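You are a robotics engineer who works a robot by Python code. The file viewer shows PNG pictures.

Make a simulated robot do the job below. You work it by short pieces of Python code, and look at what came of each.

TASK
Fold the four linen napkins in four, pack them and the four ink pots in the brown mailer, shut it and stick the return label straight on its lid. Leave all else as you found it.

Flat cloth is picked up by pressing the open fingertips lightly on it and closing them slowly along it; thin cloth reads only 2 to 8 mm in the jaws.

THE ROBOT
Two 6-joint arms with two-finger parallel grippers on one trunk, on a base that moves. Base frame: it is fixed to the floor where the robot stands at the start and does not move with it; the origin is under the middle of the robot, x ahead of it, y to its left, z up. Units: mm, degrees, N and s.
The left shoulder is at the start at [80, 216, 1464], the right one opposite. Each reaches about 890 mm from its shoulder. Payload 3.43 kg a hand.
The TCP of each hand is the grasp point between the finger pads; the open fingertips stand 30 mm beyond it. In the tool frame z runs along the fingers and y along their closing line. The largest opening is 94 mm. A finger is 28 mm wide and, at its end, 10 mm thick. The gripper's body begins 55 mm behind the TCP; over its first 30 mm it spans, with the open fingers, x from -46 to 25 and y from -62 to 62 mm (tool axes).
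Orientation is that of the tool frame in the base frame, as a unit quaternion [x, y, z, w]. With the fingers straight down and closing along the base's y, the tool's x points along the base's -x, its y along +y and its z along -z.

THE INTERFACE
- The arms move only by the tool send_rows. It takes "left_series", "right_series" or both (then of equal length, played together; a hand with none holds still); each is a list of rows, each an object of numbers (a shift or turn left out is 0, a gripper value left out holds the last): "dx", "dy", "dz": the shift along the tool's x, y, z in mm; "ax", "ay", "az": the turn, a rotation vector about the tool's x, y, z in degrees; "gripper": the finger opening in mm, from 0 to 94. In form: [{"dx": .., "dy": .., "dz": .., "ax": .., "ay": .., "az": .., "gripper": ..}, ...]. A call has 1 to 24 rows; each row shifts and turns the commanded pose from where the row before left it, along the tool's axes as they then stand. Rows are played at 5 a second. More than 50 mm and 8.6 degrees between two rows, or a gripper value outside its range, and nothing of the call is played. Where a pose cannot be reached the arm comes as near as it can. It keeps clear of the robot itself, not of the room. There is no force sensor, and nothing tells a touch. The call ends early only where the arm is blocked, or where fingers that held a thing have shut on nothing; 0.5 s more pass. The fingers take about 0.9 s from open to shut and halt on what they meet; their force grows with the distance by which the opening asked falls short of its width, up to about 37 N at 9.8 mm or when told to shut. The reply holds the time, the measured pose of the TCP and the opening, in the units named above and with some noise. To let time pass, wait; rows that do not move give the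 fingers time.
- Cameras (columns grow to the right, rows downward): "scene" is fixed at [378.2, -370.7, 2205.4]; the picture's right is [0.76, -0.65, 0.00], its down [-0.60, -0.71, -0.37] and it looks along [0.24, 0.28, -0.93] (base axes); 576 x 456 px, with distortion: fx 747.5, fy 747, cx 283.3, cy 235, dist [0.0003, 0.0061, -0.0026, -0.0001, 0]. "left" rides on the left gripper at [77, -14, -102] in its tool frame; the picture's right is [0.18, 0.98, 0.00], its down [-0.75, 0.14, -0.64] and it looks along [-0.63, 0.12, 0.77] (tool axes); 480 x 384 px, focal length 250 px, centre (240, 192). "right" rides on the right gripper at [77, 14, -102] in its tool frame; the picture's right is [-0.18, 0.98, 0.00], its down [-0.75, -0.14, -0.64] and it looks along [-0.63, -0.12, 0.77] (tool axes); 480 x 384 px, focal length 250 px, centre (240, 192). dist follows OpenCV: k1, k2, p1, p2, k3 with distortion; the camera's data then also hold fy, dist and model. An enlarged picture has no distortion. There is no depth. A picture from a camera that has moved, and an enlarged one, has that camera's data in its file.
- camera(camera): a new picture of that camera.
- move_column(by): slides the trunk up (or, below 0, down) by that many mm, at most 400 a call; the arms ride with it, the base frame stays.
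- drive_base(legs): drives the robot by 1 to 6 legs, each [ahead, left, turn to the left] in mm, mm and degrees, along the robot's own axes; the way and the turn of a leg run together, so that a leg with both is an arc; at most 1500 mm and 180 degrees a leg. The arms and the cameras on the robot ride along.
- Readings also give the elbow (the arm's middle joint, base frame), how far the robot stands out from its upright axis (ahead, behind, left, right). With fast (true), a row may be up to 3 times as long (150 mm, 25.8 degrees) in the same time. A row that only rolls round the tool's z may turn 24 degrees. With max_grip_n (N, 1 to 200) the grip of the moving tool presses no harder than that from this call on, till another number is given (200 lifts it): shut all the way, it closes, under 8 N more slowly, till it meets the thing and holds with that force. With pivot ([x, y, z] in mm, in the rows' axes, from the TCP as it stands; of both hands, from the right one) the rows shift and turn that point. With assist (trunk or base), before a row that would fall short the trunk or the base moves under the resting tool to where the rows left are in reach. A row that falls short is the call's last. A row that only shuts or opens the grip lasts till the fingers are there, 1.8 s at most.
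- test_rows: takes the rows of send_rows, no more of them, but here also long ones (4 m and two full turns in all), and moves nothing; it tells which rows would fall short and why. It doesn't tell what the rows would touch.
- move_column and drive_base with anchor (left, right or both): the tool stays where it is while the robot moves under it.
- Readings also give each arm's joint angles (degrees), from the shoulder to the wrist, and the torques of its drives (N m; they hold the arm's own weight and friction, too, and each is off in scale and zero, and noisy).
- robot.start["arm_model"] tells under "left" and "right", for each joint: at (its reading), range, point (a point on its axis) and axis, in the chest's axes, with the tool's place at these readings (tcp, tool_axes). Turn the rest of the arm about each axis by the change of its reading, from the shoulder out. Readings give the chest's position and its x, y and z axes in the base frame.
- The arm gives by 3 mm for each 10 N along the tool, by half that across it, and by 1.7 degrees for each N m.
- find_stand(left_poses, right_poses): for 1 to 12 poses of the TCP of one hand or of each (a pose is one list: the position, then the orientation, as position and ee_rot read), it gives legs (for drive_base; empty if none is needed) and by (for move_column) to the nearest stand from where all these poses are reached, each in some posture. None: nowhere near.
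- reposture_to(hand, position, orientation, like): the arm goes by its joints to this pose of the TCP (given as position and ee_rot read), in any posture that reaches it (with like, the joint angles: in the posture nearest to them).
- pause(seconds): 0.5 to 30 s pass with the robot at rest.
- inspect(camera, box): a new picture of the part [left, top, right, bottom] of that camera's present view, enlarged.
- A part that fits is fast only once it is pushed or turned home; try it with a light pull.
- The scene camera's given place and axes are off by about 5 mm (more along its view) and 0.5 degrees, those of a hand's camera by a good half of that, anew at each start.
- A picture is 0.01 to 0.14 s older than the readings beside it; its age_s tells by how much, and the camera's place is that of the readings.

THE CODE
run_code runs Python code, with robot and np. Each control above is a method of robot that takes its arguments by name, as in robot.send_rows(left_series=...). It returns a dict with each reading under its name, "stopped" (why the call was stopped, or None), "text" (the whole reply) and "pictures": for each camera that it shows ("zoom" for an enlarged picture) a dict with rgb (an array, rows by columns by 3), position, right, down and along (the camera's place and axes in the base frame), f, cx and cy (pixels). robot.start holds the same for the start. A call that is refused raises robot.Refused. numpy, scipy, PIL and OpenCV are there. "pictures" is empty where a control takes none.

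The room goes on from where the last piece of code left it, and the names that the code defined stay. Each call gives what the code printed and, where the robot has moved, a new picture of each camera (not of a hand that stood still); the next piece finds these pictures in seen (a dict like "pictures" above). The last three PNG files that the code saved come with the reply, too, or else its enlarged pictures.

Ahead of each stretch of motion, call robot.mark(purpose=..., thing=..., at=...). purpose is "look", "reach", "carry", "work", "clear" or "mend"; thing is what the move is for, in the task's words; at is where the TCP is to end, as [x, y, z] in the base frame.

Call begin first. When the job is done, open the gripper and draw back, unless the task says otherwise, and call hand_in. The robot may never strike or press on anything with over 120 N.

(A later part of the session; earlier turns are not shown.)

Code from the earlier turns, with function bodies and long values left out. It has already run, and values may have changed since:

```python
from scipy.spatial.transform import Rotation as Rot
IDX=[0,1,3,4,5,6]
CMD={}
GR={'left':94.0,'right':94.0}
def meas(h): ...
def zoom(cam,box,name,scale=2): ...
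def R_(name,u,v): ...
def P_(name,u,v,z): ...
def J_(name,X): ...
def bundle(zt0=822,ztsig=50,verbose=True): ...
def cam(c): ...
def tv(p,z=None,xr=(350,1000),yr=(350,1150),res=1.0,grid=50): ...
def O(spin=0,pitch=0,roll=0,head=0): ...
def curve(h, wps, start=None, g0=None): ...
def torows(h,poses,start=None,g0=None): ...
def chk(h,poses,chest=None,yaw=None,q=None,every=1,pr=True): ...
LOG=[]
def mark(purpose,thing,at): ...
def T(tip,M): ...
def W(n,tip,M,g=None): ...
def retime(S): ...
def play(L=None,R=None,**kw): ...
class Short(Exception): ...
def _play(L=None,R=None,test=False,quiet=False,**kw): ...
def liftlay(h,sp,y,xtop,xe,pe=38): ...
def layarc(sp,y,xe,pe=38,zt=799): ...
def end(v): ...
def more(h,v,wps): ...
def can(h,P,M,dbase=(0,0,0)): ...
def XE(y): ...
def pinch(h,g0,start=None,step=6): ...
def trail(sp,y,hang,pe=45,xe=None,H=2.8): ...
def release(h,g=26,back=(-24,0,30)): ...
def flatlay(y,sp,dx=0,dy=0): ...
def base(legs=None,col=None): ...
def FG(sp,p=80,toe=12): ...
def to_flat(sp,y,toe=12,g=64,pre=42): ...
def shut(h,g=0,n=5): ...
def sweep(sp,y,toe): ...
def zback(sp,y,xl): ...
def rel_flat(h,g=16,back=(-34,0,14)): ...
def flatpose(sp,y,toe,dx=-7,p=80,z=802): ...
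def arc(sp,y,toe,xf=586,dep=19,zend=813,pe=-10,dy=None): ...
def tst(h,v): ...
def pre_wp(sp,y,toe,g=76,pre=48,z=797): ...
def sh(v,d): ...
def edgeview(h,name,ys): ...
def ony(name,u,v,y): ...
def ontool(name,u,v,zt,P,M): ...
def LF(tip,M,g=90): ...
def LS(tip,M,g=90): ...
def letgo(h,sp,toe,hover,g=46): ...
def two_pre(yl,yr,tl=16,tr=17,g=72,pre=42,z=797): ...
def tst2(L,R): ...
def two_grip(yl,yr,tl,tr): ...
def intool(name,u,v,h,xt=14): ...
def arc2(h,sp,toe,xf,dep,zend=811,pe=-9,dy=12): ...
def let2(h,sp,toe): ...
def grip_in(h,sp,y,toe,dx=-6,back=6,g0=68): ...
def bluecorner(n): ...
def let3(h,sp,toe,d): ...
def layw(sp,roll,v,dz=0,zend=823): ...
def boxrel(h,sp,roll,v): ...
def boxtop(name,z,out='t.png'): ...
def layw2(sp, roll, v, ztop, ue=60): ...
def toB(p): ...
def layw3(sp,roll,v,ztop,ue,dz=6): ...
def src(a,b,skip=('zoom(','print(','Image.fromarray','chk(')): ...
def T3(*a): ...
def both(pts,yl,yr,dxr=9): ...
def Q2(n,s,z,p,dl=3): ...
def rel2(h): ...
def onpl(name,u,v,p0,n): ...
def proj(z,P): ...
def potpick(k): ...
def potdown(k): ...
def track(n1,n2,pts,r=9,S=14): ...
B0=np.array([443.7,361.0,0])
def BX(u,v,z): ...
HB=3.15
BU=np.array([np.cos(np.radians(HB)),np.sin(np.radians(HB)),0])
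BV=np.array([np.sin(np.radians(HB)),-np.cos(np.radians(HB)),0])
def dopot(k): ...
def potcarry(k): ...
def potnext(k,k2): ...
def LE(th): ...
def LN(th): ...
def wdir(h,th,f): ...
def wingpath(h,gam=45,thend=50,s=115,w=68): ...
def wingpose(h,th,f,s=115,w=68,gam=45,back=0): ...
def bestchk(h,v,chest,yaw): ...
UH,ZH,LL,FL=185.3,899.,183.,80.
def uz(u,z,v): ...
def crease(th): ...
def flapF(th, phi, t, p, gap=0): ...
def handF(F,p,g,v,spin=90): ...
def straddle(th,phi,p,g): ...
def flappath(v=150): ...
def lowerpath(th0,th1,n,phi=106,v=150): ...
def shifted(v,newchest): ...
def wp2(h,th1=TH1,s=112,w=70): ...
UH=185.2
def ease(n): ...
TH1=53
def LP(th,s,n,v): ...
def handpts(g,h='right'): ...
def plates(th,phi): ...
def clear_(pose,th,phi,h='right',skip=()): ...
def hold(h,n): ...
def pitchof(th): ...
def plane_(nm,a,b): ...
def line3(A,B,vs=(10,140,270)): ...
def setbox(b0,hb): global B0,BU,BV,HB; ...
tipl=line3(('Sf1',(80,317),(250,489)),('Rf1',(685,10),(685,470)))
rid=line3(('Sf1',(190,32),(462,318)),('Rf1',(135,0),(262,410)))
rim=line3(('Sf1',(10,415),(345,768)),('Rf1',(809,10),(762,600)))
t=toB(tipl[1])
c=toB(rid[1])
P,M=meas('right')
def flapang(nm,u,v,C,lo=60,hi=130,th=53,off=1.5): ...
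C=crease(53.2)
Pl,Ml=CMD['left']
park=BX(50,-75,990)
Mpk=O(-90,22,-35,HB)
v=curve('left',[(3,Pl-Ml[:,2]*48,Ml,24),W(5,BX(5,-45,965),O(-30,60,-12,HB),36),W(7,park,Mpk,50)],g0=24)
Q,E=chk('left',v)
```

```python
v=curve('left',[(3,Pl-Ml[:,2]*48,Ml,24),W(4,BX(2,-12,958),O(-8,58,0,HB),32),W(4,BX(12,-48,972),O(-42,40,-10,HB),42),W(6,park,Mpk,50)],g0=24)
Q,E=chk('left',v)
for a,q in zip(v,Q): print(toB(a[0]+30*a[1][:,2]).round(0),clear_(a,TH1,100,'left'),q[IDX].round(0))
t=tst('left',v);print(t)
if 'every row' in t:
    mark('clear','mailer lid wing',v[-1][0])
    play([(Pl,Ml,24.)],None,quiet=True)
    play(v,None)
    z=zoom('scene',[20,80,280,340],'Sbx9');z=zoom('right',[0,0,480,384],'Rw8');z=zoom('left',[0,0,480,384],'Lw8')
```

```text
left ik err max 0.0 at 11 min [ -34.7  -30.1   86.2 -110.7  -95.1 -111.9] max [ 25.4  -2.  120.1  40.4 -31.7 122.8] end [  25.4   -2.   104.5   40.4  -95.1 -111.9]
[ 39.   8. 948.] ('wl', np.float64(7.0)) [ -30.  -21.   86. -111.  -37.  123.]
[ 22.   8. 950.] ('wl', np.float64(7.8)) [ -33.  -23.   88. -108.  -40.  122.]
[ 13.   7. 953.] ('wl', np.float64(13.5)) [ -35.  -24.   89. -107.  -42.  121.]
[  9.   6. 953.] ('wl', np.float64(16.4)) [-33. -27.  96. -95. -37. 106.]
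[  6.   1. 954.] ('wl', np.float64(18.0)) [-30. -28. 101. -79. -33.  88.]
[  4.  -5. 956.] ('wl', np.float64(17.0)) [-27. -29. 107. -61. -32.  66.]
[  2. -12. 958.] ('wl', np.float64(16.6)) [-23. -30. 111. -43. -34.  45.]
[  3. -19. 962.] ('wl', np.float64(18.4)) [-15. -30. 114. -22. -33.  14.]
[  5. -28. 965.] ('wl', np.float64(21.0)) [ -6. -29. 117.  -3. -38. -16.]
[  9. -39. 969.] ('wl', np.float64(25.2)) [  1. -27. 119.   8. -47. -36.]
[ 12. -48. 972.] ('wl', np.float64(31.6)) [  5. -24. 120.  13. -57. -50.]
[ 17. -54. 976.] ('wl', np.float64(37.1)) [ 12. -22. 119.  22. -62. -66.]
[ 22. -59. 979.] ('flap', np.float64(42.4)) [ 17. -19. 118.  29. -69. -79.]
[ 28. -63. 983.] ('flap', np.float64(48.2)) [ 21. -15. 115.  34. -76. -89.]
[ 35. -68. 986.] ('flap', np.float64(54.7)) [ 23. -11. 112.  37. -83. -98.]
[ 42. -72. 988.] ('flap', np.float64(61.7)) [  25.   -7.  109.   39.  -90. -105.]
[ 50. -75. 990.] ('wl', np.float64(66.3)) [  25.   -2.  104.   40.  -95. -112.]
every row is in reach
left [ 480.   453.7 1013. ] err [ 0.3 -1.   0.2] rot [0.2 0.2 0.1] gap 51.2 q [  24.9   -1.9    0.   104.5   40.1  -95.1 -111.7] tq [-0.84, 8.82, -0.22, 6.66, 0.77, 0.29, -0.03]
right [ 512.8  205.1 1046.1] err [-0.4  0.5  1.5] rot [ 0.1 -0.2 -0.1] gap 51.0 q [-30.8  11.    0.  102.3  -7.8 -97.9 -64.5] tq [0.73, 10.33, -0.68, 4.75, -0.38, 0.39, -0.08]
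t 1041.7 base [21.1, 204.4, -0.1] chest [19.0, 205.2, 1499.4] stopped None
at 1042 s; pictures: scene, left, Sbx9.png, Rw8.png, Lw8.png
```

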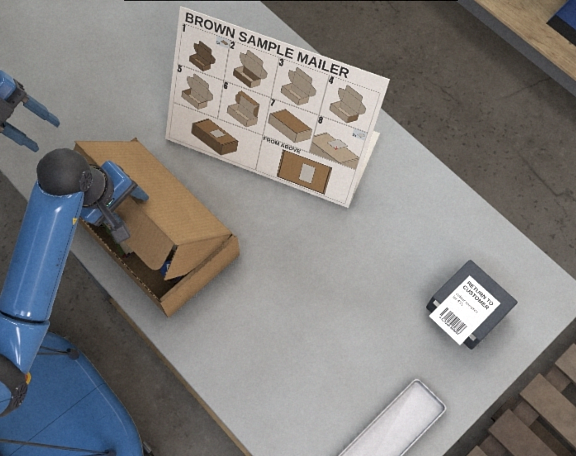

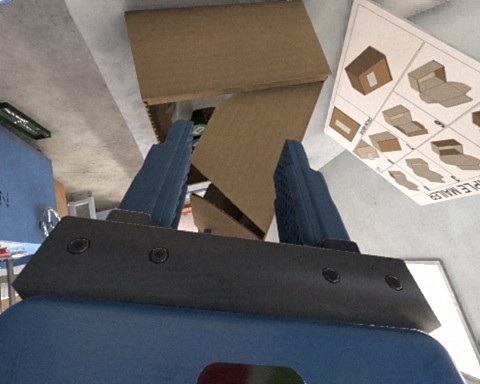

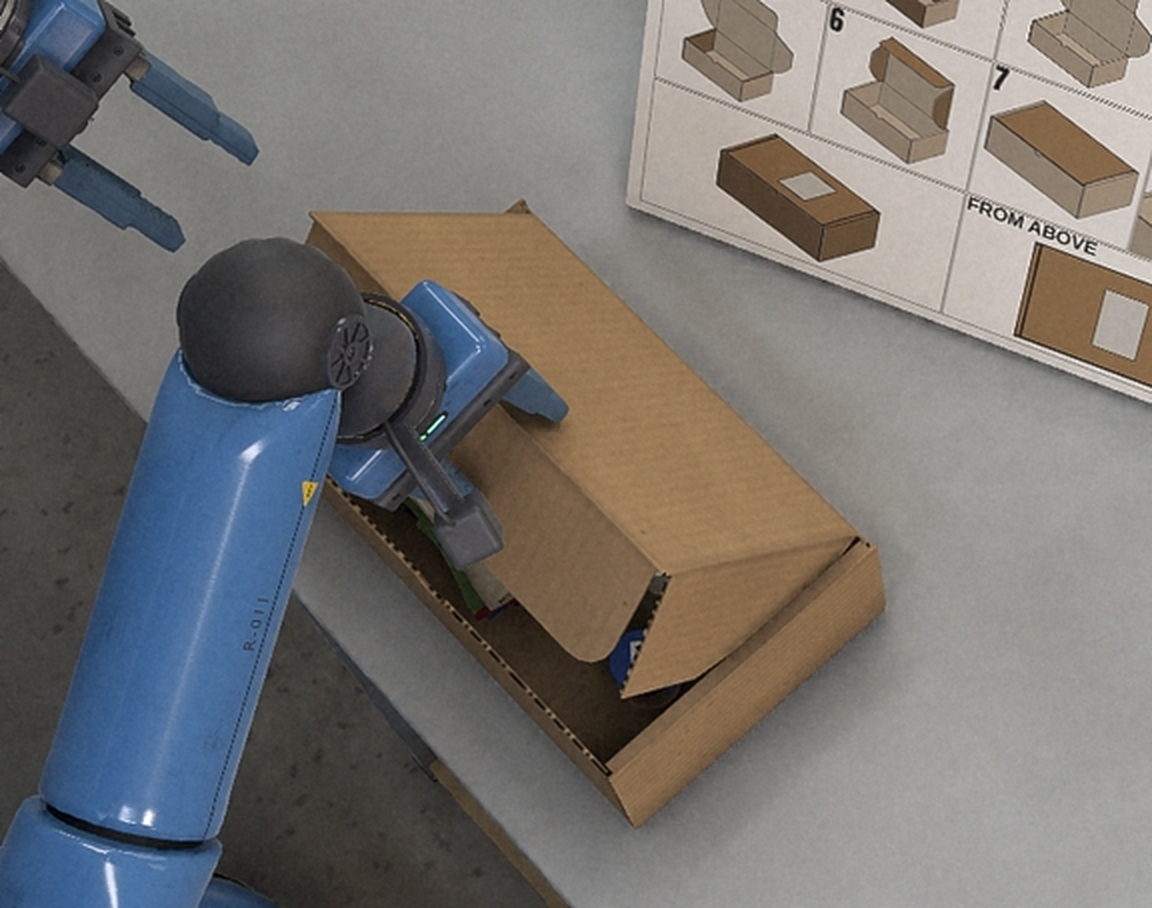

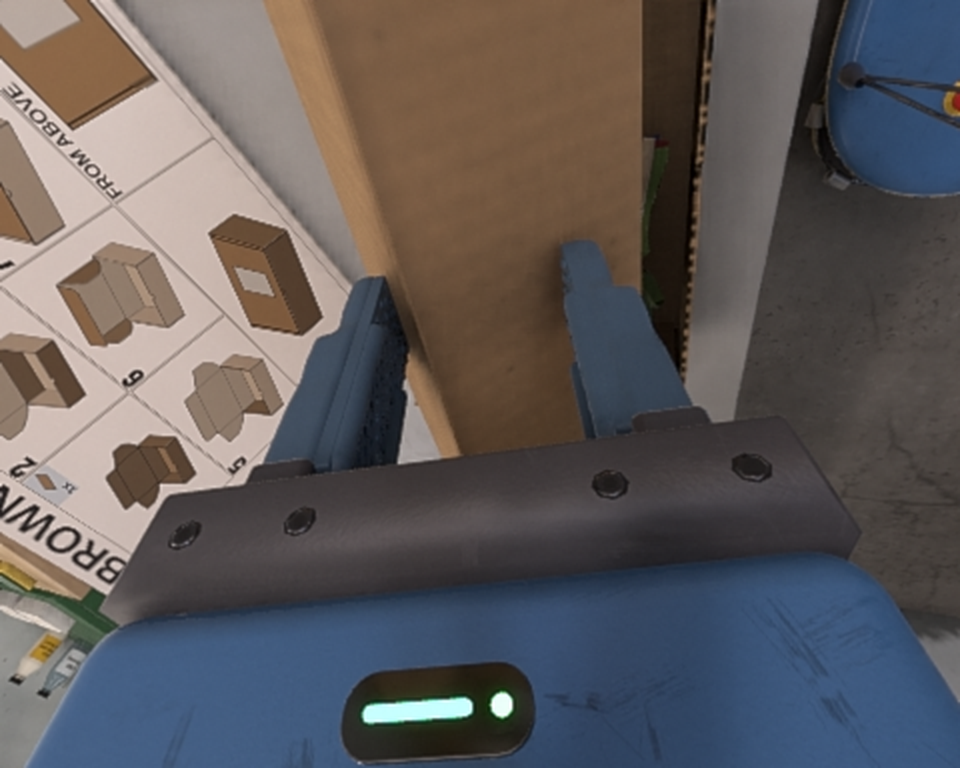

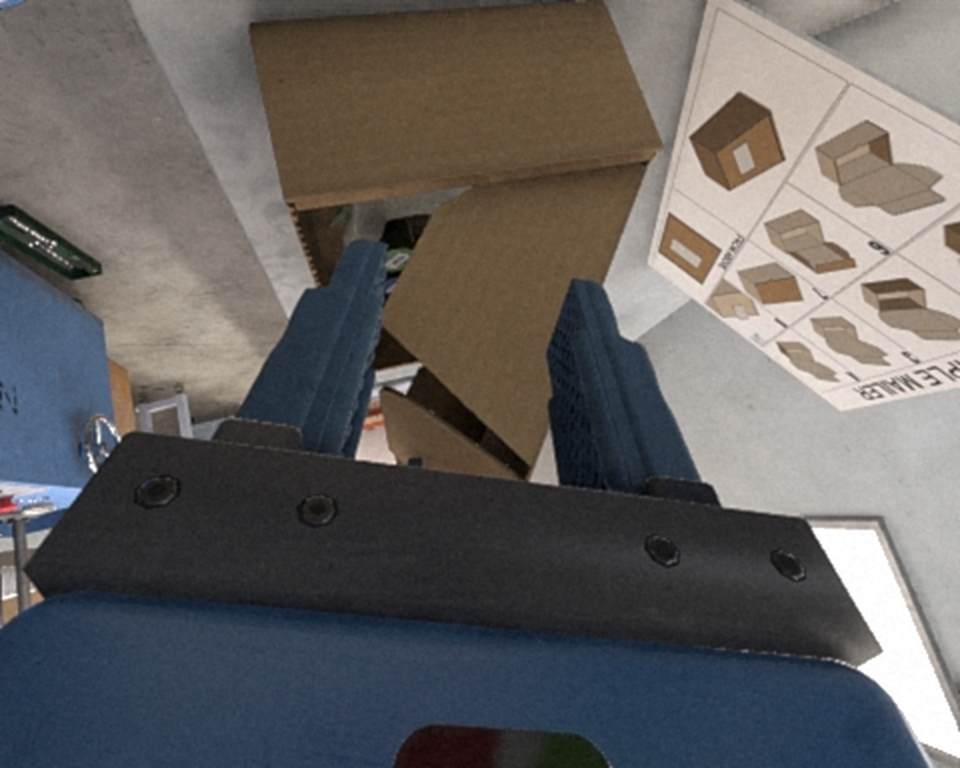

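```python
o=track('Sbx7','Sbx9',[(521,208,898),(868,556,898),(876,612,800),(626,828,800),(598,782,898)],r=7,S=18)
setbox((443.7+2.9,361.0-1.0),3.15+0.72)
print('front-left outer corner',toB(P_('Lw8',286,203,897)),'back-left',toB(P_('Lw8',661,149,897)))
P0,M0=CMD['right'];Pm,Mm=meas('right')
Rc=Pm+Mm@np.array([0,-25.3,30]);Fc=Pm+Mm@np.array([0,25.3,30])
if toB(Rc)[0]<toB(Fc)[0]: Rc,Fc=Fc,Rc
r=toB(Rc);th_now=np.degrees(np.arctan2(r[2]-ZH,UH-r[0]))-np.degrees(1.5/160);print(r,toB(Fc),'theta',th_now,'s',np.hypot(r[2]-ZH,UH-r[0]))
HG=BX(UH,0,ZH)
def rotv(a): return Rot.from_rotvec(BV*a,degrees=True).as_matrix()     # +a lowers the lid / raises the pitch
print(rotv(10)@LE(53),LE(43))
def lidpose(th,ex):
    A=rotv(ex);P=Rc+A@(P0-Rc);M=A@M0;B=rotv(th_now-th);return HG+B@(P-HG),B@M,GR['right']
def phiof(pose,th):
    P,M,g=pose;a,b=[toB(P+(Pm-P0)+M@np.array([0,s*25.3,30])) for s in(-1,1)];F=a if a[0]<b[0] else b
    d=F[[0,2]]-crease(th);r=np.linalg.norm(d);return round(th-(np.degrees(np.arctan2(d[1],-d[0]))-np.degrees(1.5/r)),1),round(r,1),F
for th,ex in((th_now,0),(29,6),(21,6)): print(th,phiof(lidpose(th,ex),th),clear_(lidpose(th,ex),th,106,skip=('lid','flap')))
```

```text
(521, 208) (3, -4) 0.98 [628.2 376.4 898. ] [ 2.8  1.  -0. ]
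(868, 556) (8, -9) 0.91 [646.7  81.9 898. ] [6.6 1.3 0. ]
(876, 612) (8, -9) 0.97 [648.3  85.6 800. ] [7.  1.4 0. ]
(626, 828) (11, -6) 0.92 [461.   74.9 800. ] [ 6.8 -1.2  0. ]
(598, 782) (11, -6) 0.96 [459.   73.3 898. ] [ 6.4 -1.1 -0. ]
front-left outer corner [ -3.3  -3.  897. ] back-left [187.5  -4.  897. ]
[  88.6  159.3 1024.9] [  40.2  158.8 1010. ] theta 51.96470473107812 s 158.68953966786853
[-0.7 -0.   0.7] [-0.7 -0.   0.7]
51.96470473107812 (np.float64(99.6), np.float64(46.2), array([  40.2,  158.8, 1010. ])) ('wr', np.float64(101.9))
29 (np.float64(105.7), np.float64(48.3), array([ 12.6, 158.8, 941.1])) ('front', np.float64(36.1))
21 (np.float64(106.0), np.float64(48.1), array([  8.7, 158.8, 916.8])) ('front', np.float64(10.2))
at 1042 s; pictures: none, as the robot has not moved
```

```python
v=[lidpose(th_now+(29-th_now)*t,6*t) for t in ease(10)]
chk('right',v)
mark('work','mailer lid',v[-1][0])
play(None,v)
z=zoom('scene',[20,80,280,340],'Sbx10');z=zoom('right',[0,0,480,384],'Rw9');z=zoom('left',[100,40,350,240],'Lw9')
```

```text
right ik err max 0.0 at 3 min [-42.6  -8.9 102.9 -31.7 -95.5 -63.8] max [-31.6   9.5 106.6  -8.9 -59.4 -42.7] end [-42.6  -8.9 102.9 -31.7 -59.4 -42.7]
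left [ 480.7  453.5 1012.5] err [ 1.  -1.2 -0.3] rot [0.1 0.3 0. ] gap 51.2 q [  24.8   -1.9    0.   104.5   40.1  -94.9 -111.6] tq [-0.92, 8.76, -0.45, 5.48, 0.9, 0.1, -0.04]
right [465.8 201.1 979.1] err [-0.6 -0.3  0.4] rot [-0.1 -0.3 -0.1] gap 50.8 q [-42.4  -9.3   0.  103.5 -31.3 -59.4 -43.1] tq [0.64, 5.37, -0.72, 5.75, -0.6, 0.63, -0.04]
t 1044.3 base [21.1, 204.4, -0.1] chest [19.4, 205.5, 1499.4] stopped None
at 1044 s; pictures: scene, right, Sbx10.png, Rw9.png, Lw9.png
```

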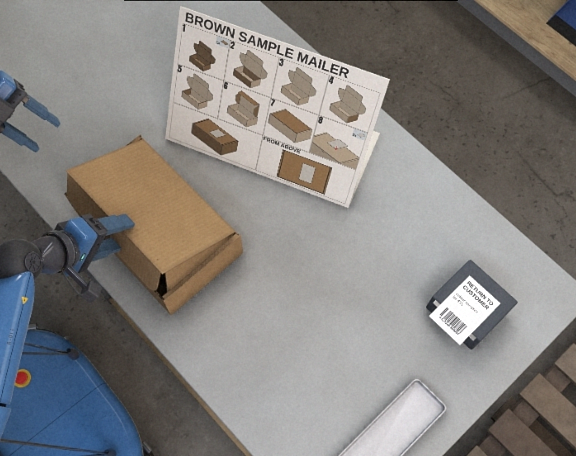

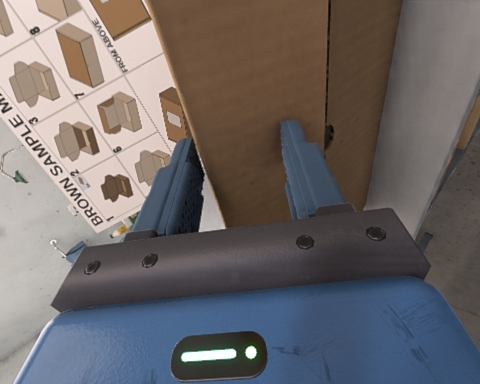

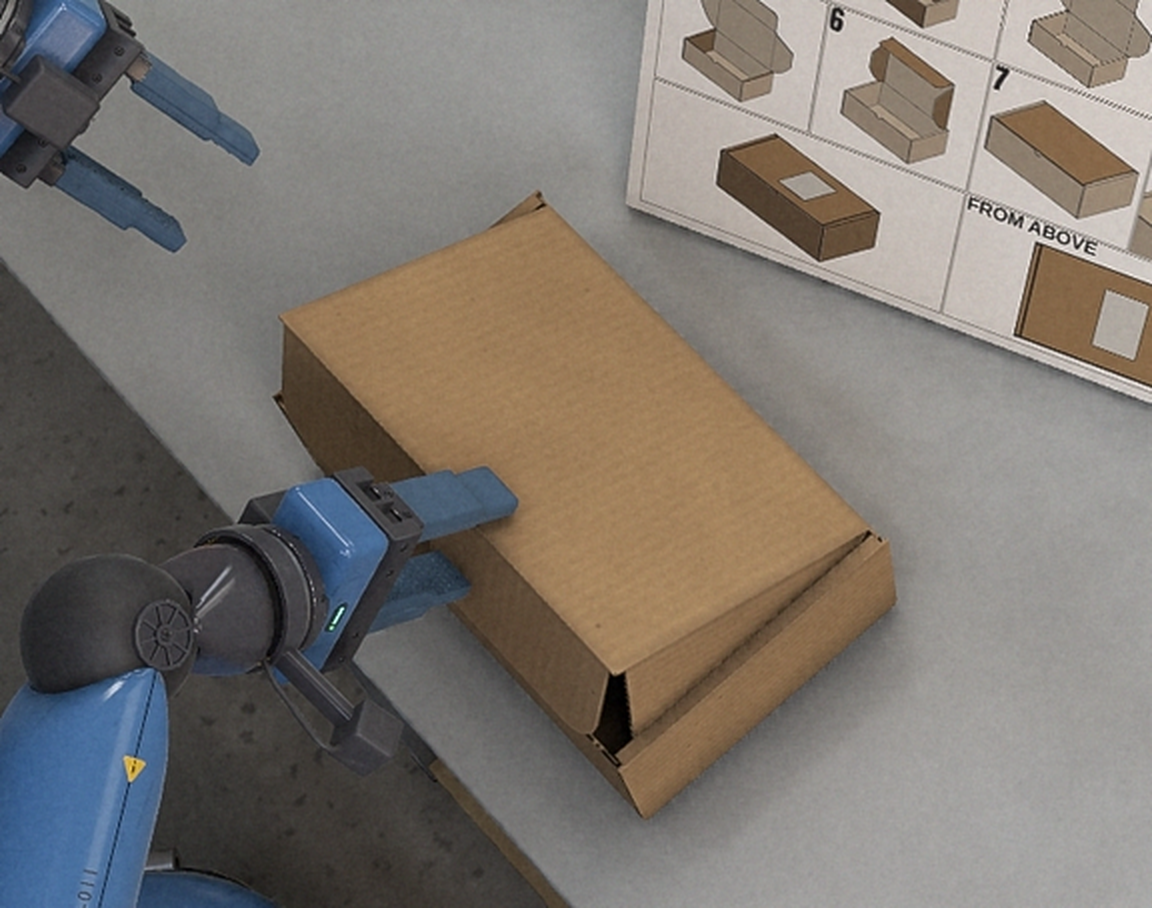

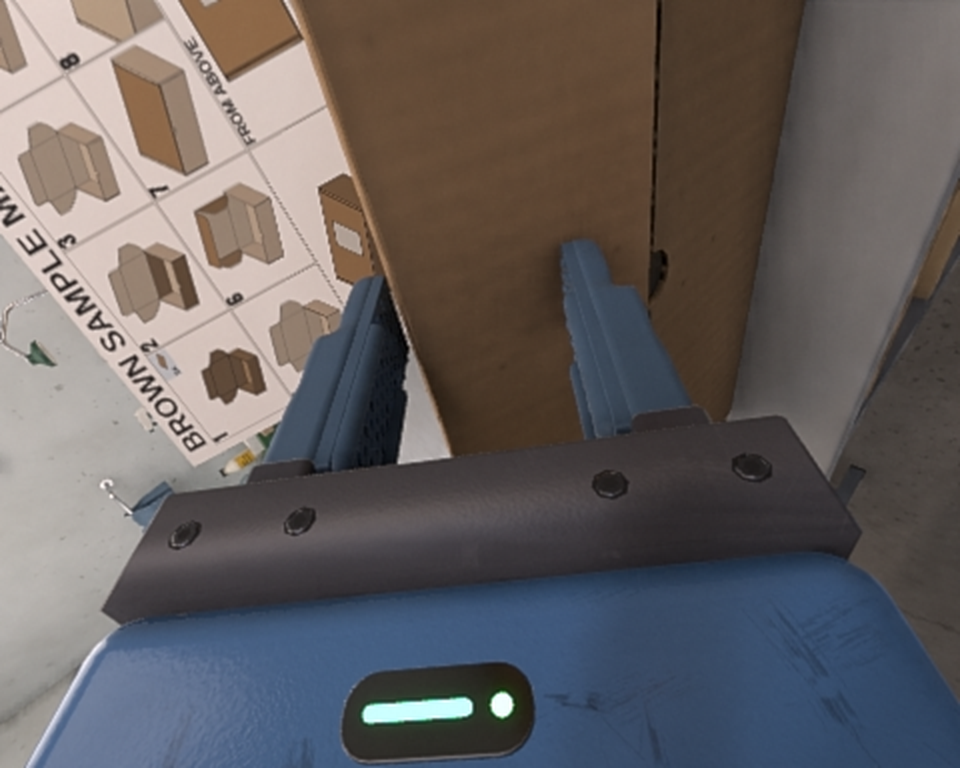

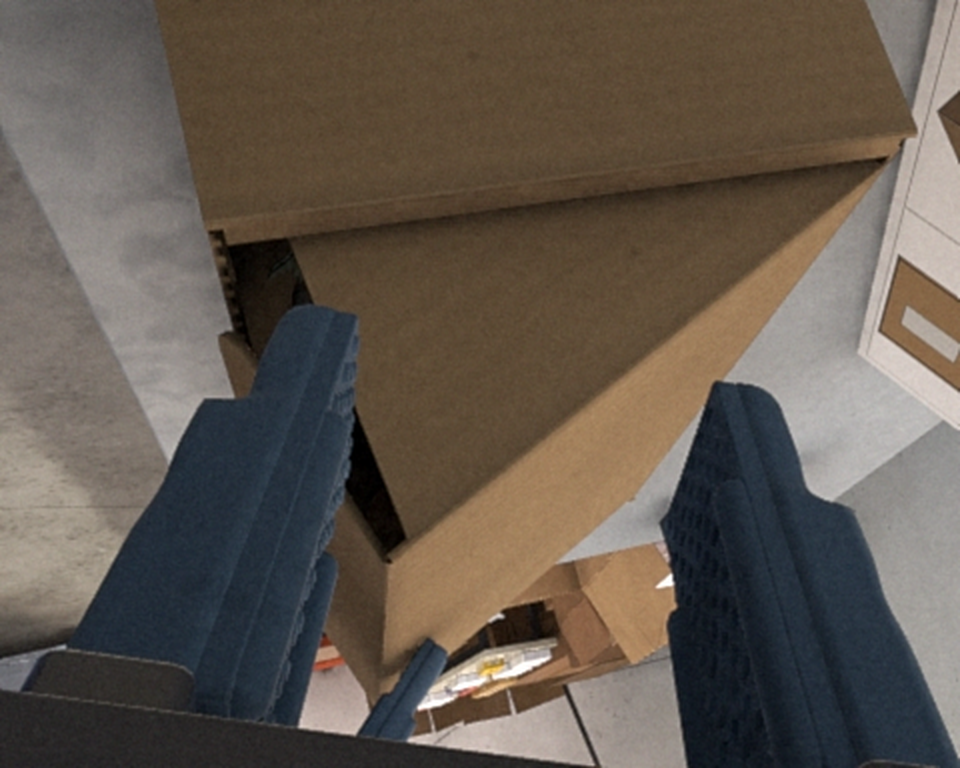

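```python
o=track('Sbx7','Sbx10',[(876,612,800),(626,828,800)],r=7,S=26)
z=zoom('scene',[130,215,210,290],'Sf2');z=zoom('scene',[65,110,165,210],'Sf3');z=zoom('left',[140,85,220,165],'Lf2')
```

```text
(876, 612) (19, -14) 0.97 [648.3  85.6 800. ] [13.8 -0.3  0. ]
(626, 828) (20, -14) 0.93 [461.   74.9 800. ] [13.4 -0.7  0. ]
at 1044 s; pictures: Sf2.png, Sf3.png, Lf2.png
```

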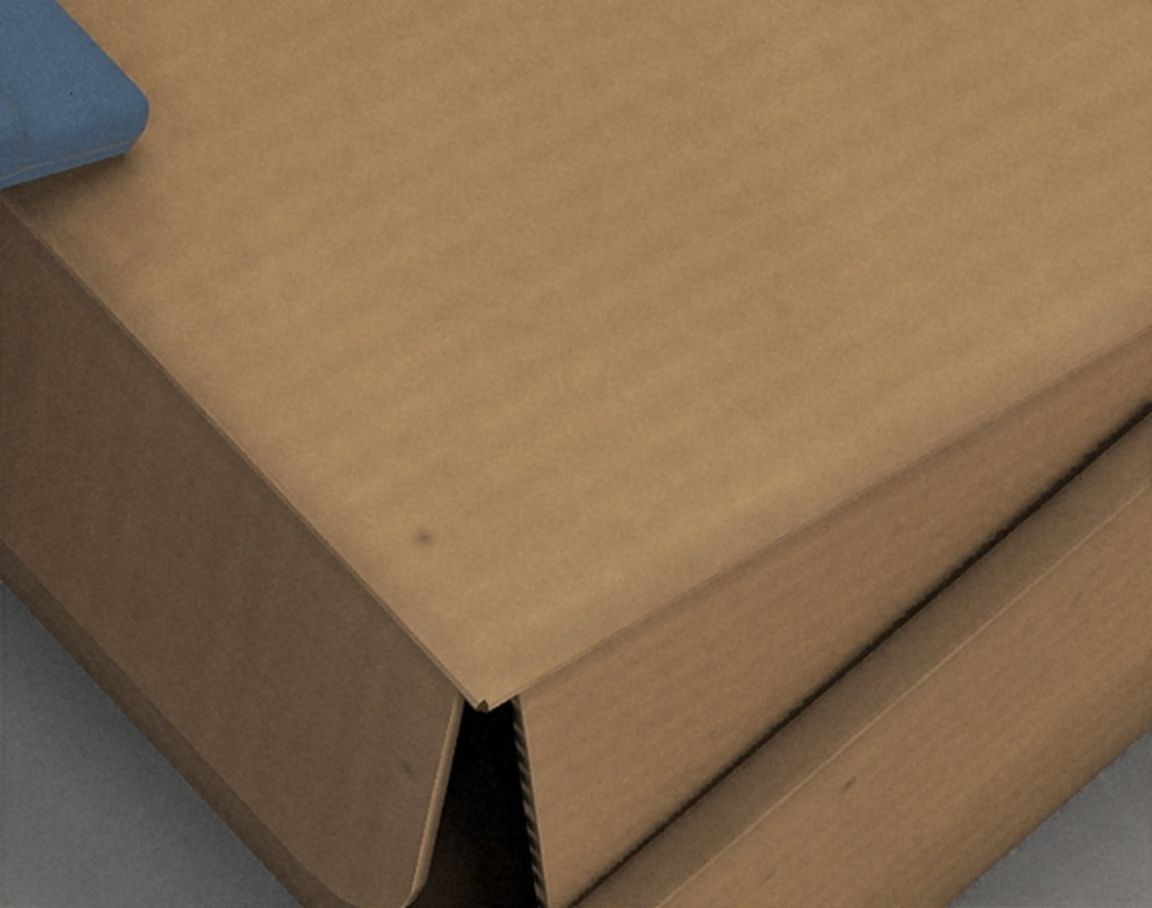

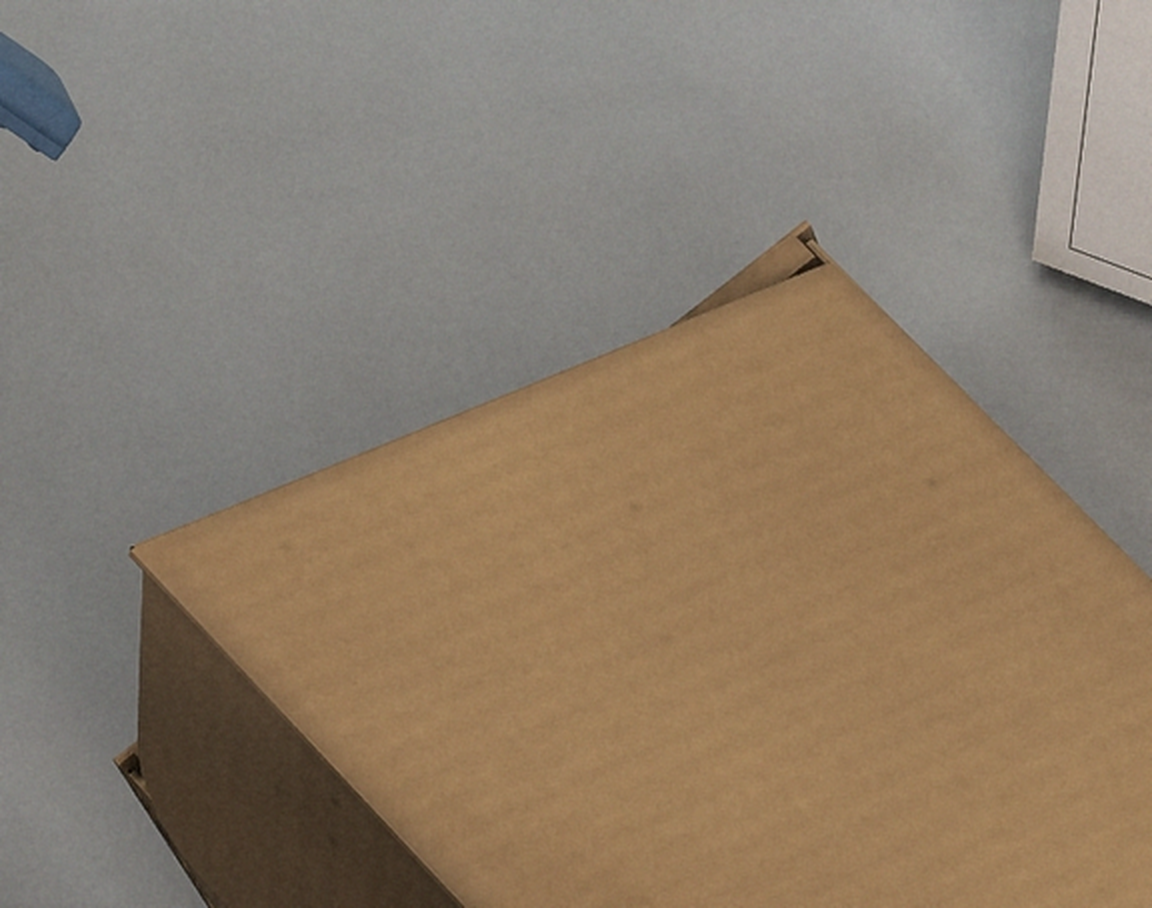

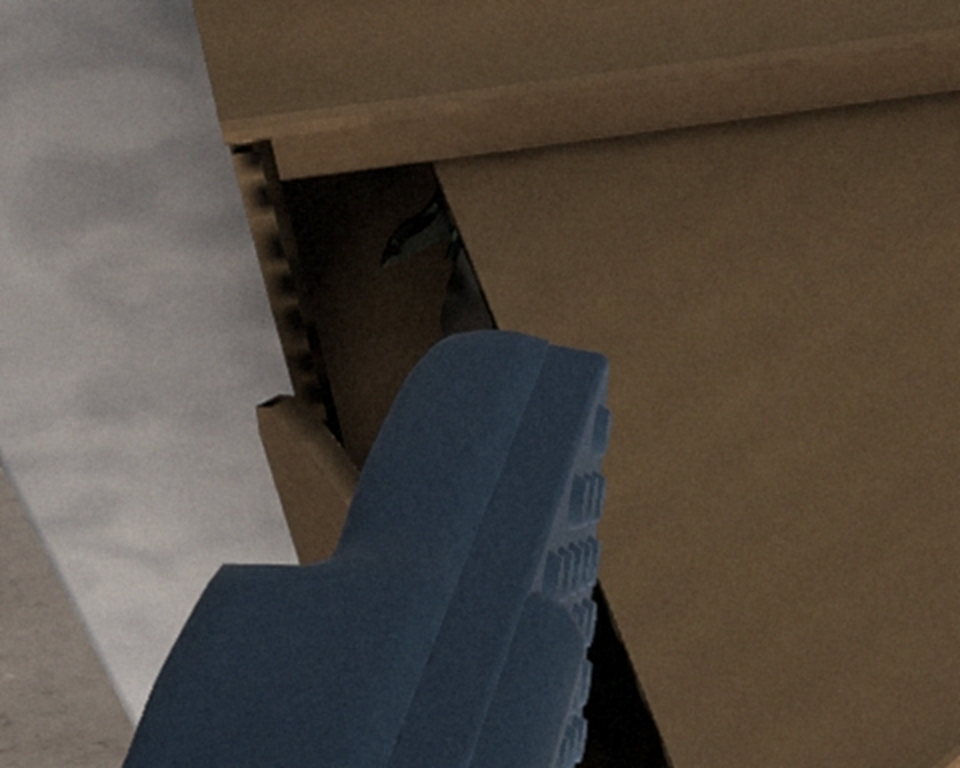

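```python
print(P_('Sf3',806,221,900),P_('Sf3',113,762,900),P_('Slid',380,366,900),P_('Slid',51,614,900))
setbox((443.7+12.3,361.0-0.8),3.15+0.25)
print('FL',toB(P_('Lf2',223,133,900)),toB(P_('Sf3',113,762,900)),'BL',toB(P_('Lw9',916,133,900)),toB(P_('Sf3',806,221,900)))
print('lid corner L',T3(('Sf3',130,551),('Lw9',387,562)),toB(T3(('Sf3',130,551),('Lw9',387,562))[0]))
tipl=line3(('Lf2',(259,410),(298,560)),('Rw9',(655,10),(649,270)));print('tip',[toB(p).tolist() for p in tipl])
tipl=line3(('Sf2',(10,548),(320,880)),('Rw9',(655,10),(649,270)));print('tip',[toB(p).tolist() for p in tipl])
rim=line3(('Lf2',(236,168),(293,393)),('Rw9',(661,10),(655,230)));print('rim outer',[toB(p).tolist() for p in rim])
rid=line3(('Sf2',(10,200),(470,700)),('Rw9',(300,10),(445,440)));print('ridge',[toB(p).tolist() for p in rid])
Pm,Mm=meas('right')
for s in(-1,1): print(toB(Pm+Mm@np.array([0,25.3*s,30])))
for i in range(-5,0): print(LOG[i]['right_joint torques'])
```

```text
[642.6 378.3 900. ] [452.4 366.5 900. ] [626.8 375.9 900. ] [440.8 367.9 900. ]
FL [ -2.7  -9.4 900. ] [ -3.3  -6.5 900. ] BL [185.4  -8.7 900. ] [187.3  -7.  900. ]
lid corner L (array([476.5, 357. , 982.8]), array([0.2, 0.2])) [ 20.3   4.4 982.8]
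tip [[-5.9, 10.0, 909.8], [-8.5, 140.0, 914.9], [-11.2, 270.0, 920.0]]
tip [[-8.4, 10.0, 913.9], [-7.5, 140.0, 913.2], [-6.6, 270.0, 912.4]]
rim outer [[-2.6, 10.0, 900.5], [-3.8, 140.0, 904.0], [-5.1, 270.0, 907.5]]
ridge [[21.8, 10.0, 986.5], [20.8, 140.0, 986.0], [19.9, 270.0, 985.6]]
[ 39.5 159.3 976.4]
[  4.3 159.  940.1]
[0.0, 12.08, -0.69, 5.88, -0.06, 0.51, -0.05]
[0.44, 8.03, -0.78, 3.16, -0.23, 0.32, -0.06]
[0.6, 9.7, -0.74, 4.77, -0.46, 0.51, -0.06]
[0.73, 10.33, -0.68, 4.75, -0.38, 0.39, -0.08]
[0.64, 5.37, -0.72, 5.75, -0.6, 0.63, -0.04]
at 1044 s; pictures: none, as the robot has not moved
```

```python
setbox((443.7+12.5,361.0-0.5),3.15+0.3)
TH2=27.3
Mbs=O(-90,12,-25,HB)
bs=BX(210.5,148,872)
v=curve('left',[W(5,BX(135,0,985),O(-90,17,-30,HB),25),W(5,BX(215,112,935),Mbs,6),W(4,bs+BU*3+[0,3,6],Mbs,6),W(2,bs,Mbs,6)])
def clear2(pose,h='left'):
    p,M,g=pose;X=p+handpts(g,h)@M.T;B=np.array([toB(x) for x in X])
    # card face
    a=np.array([885,20,800.]);b=np.array([700,385,800.]);c=np.array([780,428,1070.]);n=np.cross(b-a,c-b);n/=np.linalg.norm(n);n*=-np.sign(n[0])
    return round(((X-a)@n).min())
Q,E=chk('left',v)
for a,q in zip(v,Q): print(toB(a[0]+30*a[1][:,2]).round(0),clear_(a,TH2,98,'left'),clear2(a),q[IDX].round(0))
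print(tst('left',v))
p,M,g=v[-1];X=np.array([toB(x) for x in p+handpts(g,'left')@M.T]);print(X[(X[:,2]<915)&(X[:,0]<196)])
```

```text
left ik err max 0.0 at 10 min [ -10.6    0.6   25.2   24.   -93.5 -108.6] max [ 21.7  40.3 102.1  38.6 -51.2 -87.7] end [-10.6  39.9  25.6  27.8 -51.2 -93.4]
[ 59. -63. 989.] ('lid', np.float64(52.2)) 167 [  22.    1.  102.   39.  -94. -109.]
[ 79. -49. 989.] ('lid', np.float64(41.2)) 155 [  18.    3.   99.   37.  -92. -105.]
[ 98. -34. 988.] ('lid', np.float64(34.2)) 143 [  15.    6.   97.   35.  -91. -102.]
[117. -18. 986.] ('lid', np.float64(34.9)) 132 [ 11.   9.  93.  33. -89. -99.]
[135.  -0. 985.] ('lid', np.float64(36.0)) 122 [  8.  12.  90.  31. -88. -97.]
[155.  21. 981.] ('lid', np.float64(40.2)) 112 [  5.  15.  85.  29. -85. -94.]
[176.  47. 972.] ('lid', np.float64(43.9)) 99 [  1.  19.  78.  28. -82. -92.]
[196.  73. 960.] ('lid', np.float64(44.1)) 88 [ -2.  24.  69.  26. -78. -90.]
[210.  96. 948.] ('lid', np.float64(40.7)) 80 [ -5.  28.  61.  25. -74. -89.]
[215. 112. 935.] ('lid', np.float64(33.8)) 77 [ -7.  31.  54.  24. -70. -88.]
[215. 123. 920.] ('lid', np.float64(22.3)) 77 [ -8.  32.  49.  24. -67. -88.]
[214. 133. 903.] ('lid', np.float64(13.5)) 75 [ -9.  34.  42.  25. -62. -89.]
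[214. 141. 887.] ('lid', np.float64(5.3)) 73 [-10.  37.  35.  26. -57. -91.]
[214. 145. 878.] ('lid', np.float64(3.1)) 72 [-10.  39.  28.  27. -53. -93.]
[213. 147. 874.] ('lid', np.float64(0.0)) 73 [-10.  40.  25.  28. -51. -94.]
[210. 148. 872.] ('lid', np.float64(-1.3)) 74 [-11.  40.  26.  28. -51. -93.]
every row is in reach
[[195.8 159.  878.6]
 [194.7 156.5 883.9]
 [195.9 143.8 878.2]
 [192.8 152.2 892.8]
 [194.  139.5 887. ]
 [195.2 126.9 881.2]
 [186.7 151.8 892.5]
 [188.  139.1 886.7]
 [189.2 126.4 880.9]
 [185.  148.  900.4]
 [186.3 135.3 894.6]
 [187.5 122.6 888.9]
 [182.2 143.8 909.1]
 [183.4 131.1 903.3]
 [184.6 118.4 897.5]
 [176.6 126.9 911.1]
 [177.9 114.2 905.3]]
at 1044 s; pictures: scene
```

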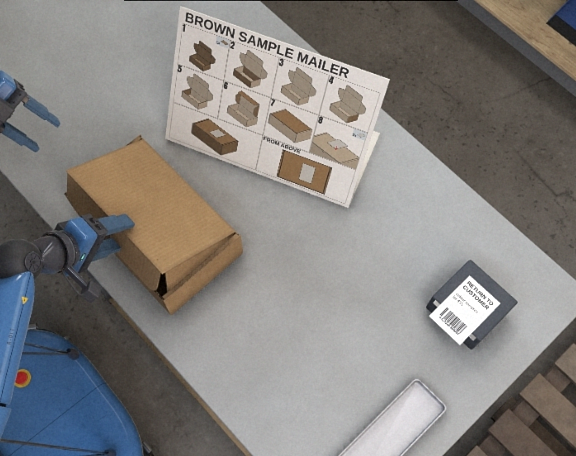

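```python
bs=BX(215.5,150,876)
v=curve('left',[W(4,BX(135,0,985),O(-90,17,-30,HB),25),W(5,BX(220,114,938),Mbs,6),W(3,bs+BU*4+[0,3,7],Mbs,6),W(2,bs,Mbs,6)])
Q,E=chk('left',v);print([clear_(a,TH2,98,'left')[1] for a in v])
p,M,g=v[-1];X=np.array([toB(x) for x in p+handpts(g,'left')@M.T]);print(X[(X[:,2]<910)&(X[:,0]<194)])
mark('reach','mailer (steady its back wall)',v[-1][0])
play(v,None)
z=zoom('scene',[60,110,280,330],'Sbx11');z=zoom('left',[120,40,360,240],'Lw10')
```

```text
left ik err max 0.0 at 8 min [ -10.7    1.3   21.2   24.   -92.9 -107.6] max [ 20.5  42.8 101.4  38.1 -49.8 -87.6] end [-10.7  41.8  22.7  28.2 -50.2 -94. ]
[np.float64(47.4), np.float64(35.3), np.float64(34.0), np.float64(36.0), np.float64(41.4), np.float64(46.6), np.float64(48.2), np.float64(45.6), np.float64(39.2), np.float64(25.9), np.float64(13.5), np.float64(10.0), np.float64(7.1), np.float64(3.6)]
[[191.7 153.8 896.5]
 [193.  141.1 890.7]
 [190.  150.  904.4]
 [191.3 137.3 898.6]
 [192.5 124.6 892.9]
 [188.4 133.1 907.3]
 [189.6 120.4 901.5]
 [182.9 116.2 909.3]]
left [675.4 235.1 902.4] err [ 1.5 -1.  -0.2] rot [-0.1 -0.2 -0.1] gap 6.1 q [-10.9  43.    0.   20.4  28.9 -49.1 -94.8] tq [-1.44, 19.58, -0.2, 3.81, 0.27, -0.3, 0.01]
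right [466.2 201.5 979.2] err [-0.2  0.1  0.5] rot [-0.1 -0.2  0. ] gap 50.7 q [-42.5  -9.2   0.  103.4 -31.3 -59.5 -43. ] tq [0.11, 5.31, -0.74, 6.33, -0.62, 0.68, -0.11]
t 1047.7 base [21.1, 204.4, -0.1] chest [19.9, 205.3, 1499.4] stopped None
at 1048 s; pictures: scene, left, Sbx11.png, Lw10.png
```

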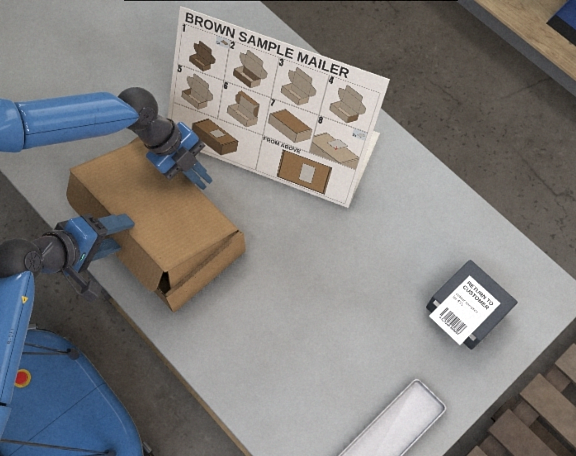

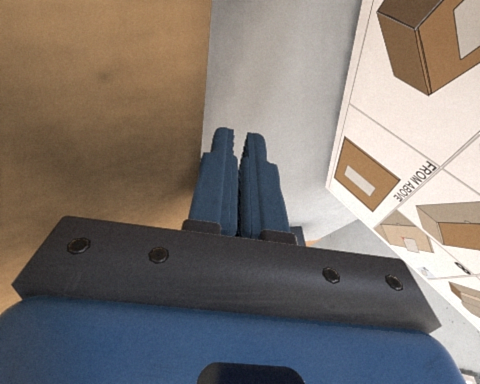

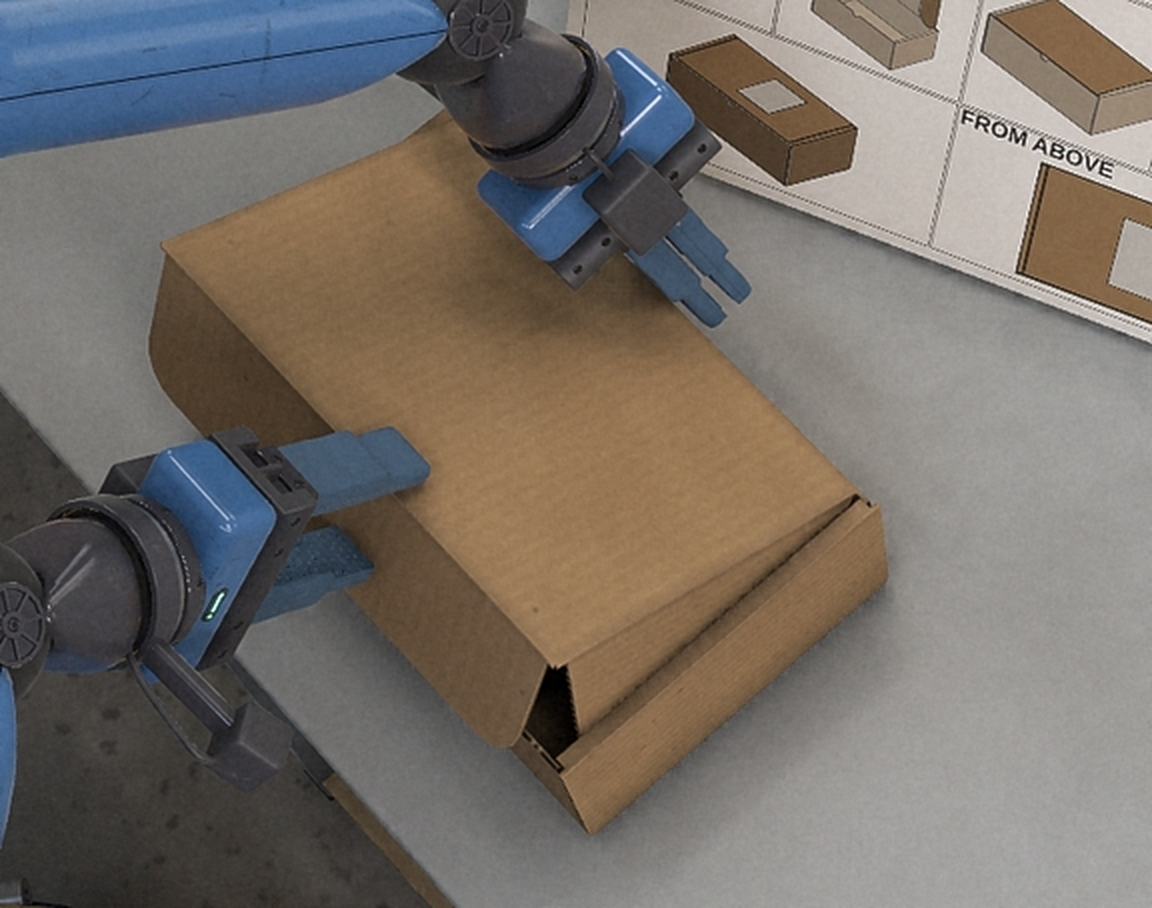

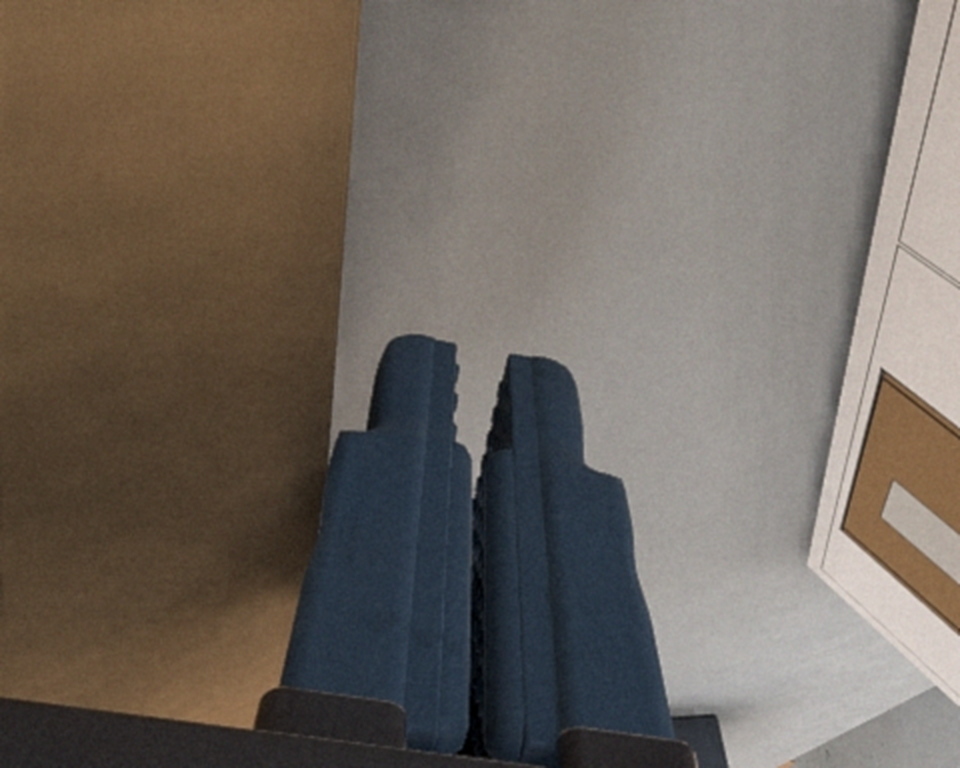

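```python
z=zoom('scene',[20,80,280,340],'Sbx12')
o=track('Sbx10','Sbx12',[(895,600,800),(645,815,800),(880,541,900),(618,766,900),(610,672,985),(283,318,985)],r=7,S=16)
z=zoom('right',[0,0,480,384],'Rw10');z=zoom('scene',[125,235,205,315],'Sf4')
```

```text
(895, 600) (9, -6) 0.97 [661.4  84.3 800. ] [ 6.3 -0.5  0. ]
(645, 815) (10, -9) 0.94 [473.6  74.1 800. ] [7.4 0.6 0. ]
(880, 541) (10, -8) 0.95 [656.7  83.8 900. ] [7.1 0.2 0. ]
(618, 766) (10, -9) 0.97 [472.1  72.9 900. ] [7.  0.6 0. ]
(610, 672) (8, -5) 0.96 [492.2  85.8 985. ] [ 4.6 -0.4  0. ]
(283, 318) (11, -5) 0.88 [477.8 353.7 985. ] [ 6.1 -1.3  0. ]
at 1048 s; pictures: Sbx12.png, Rw10.png, Sf4.png
```

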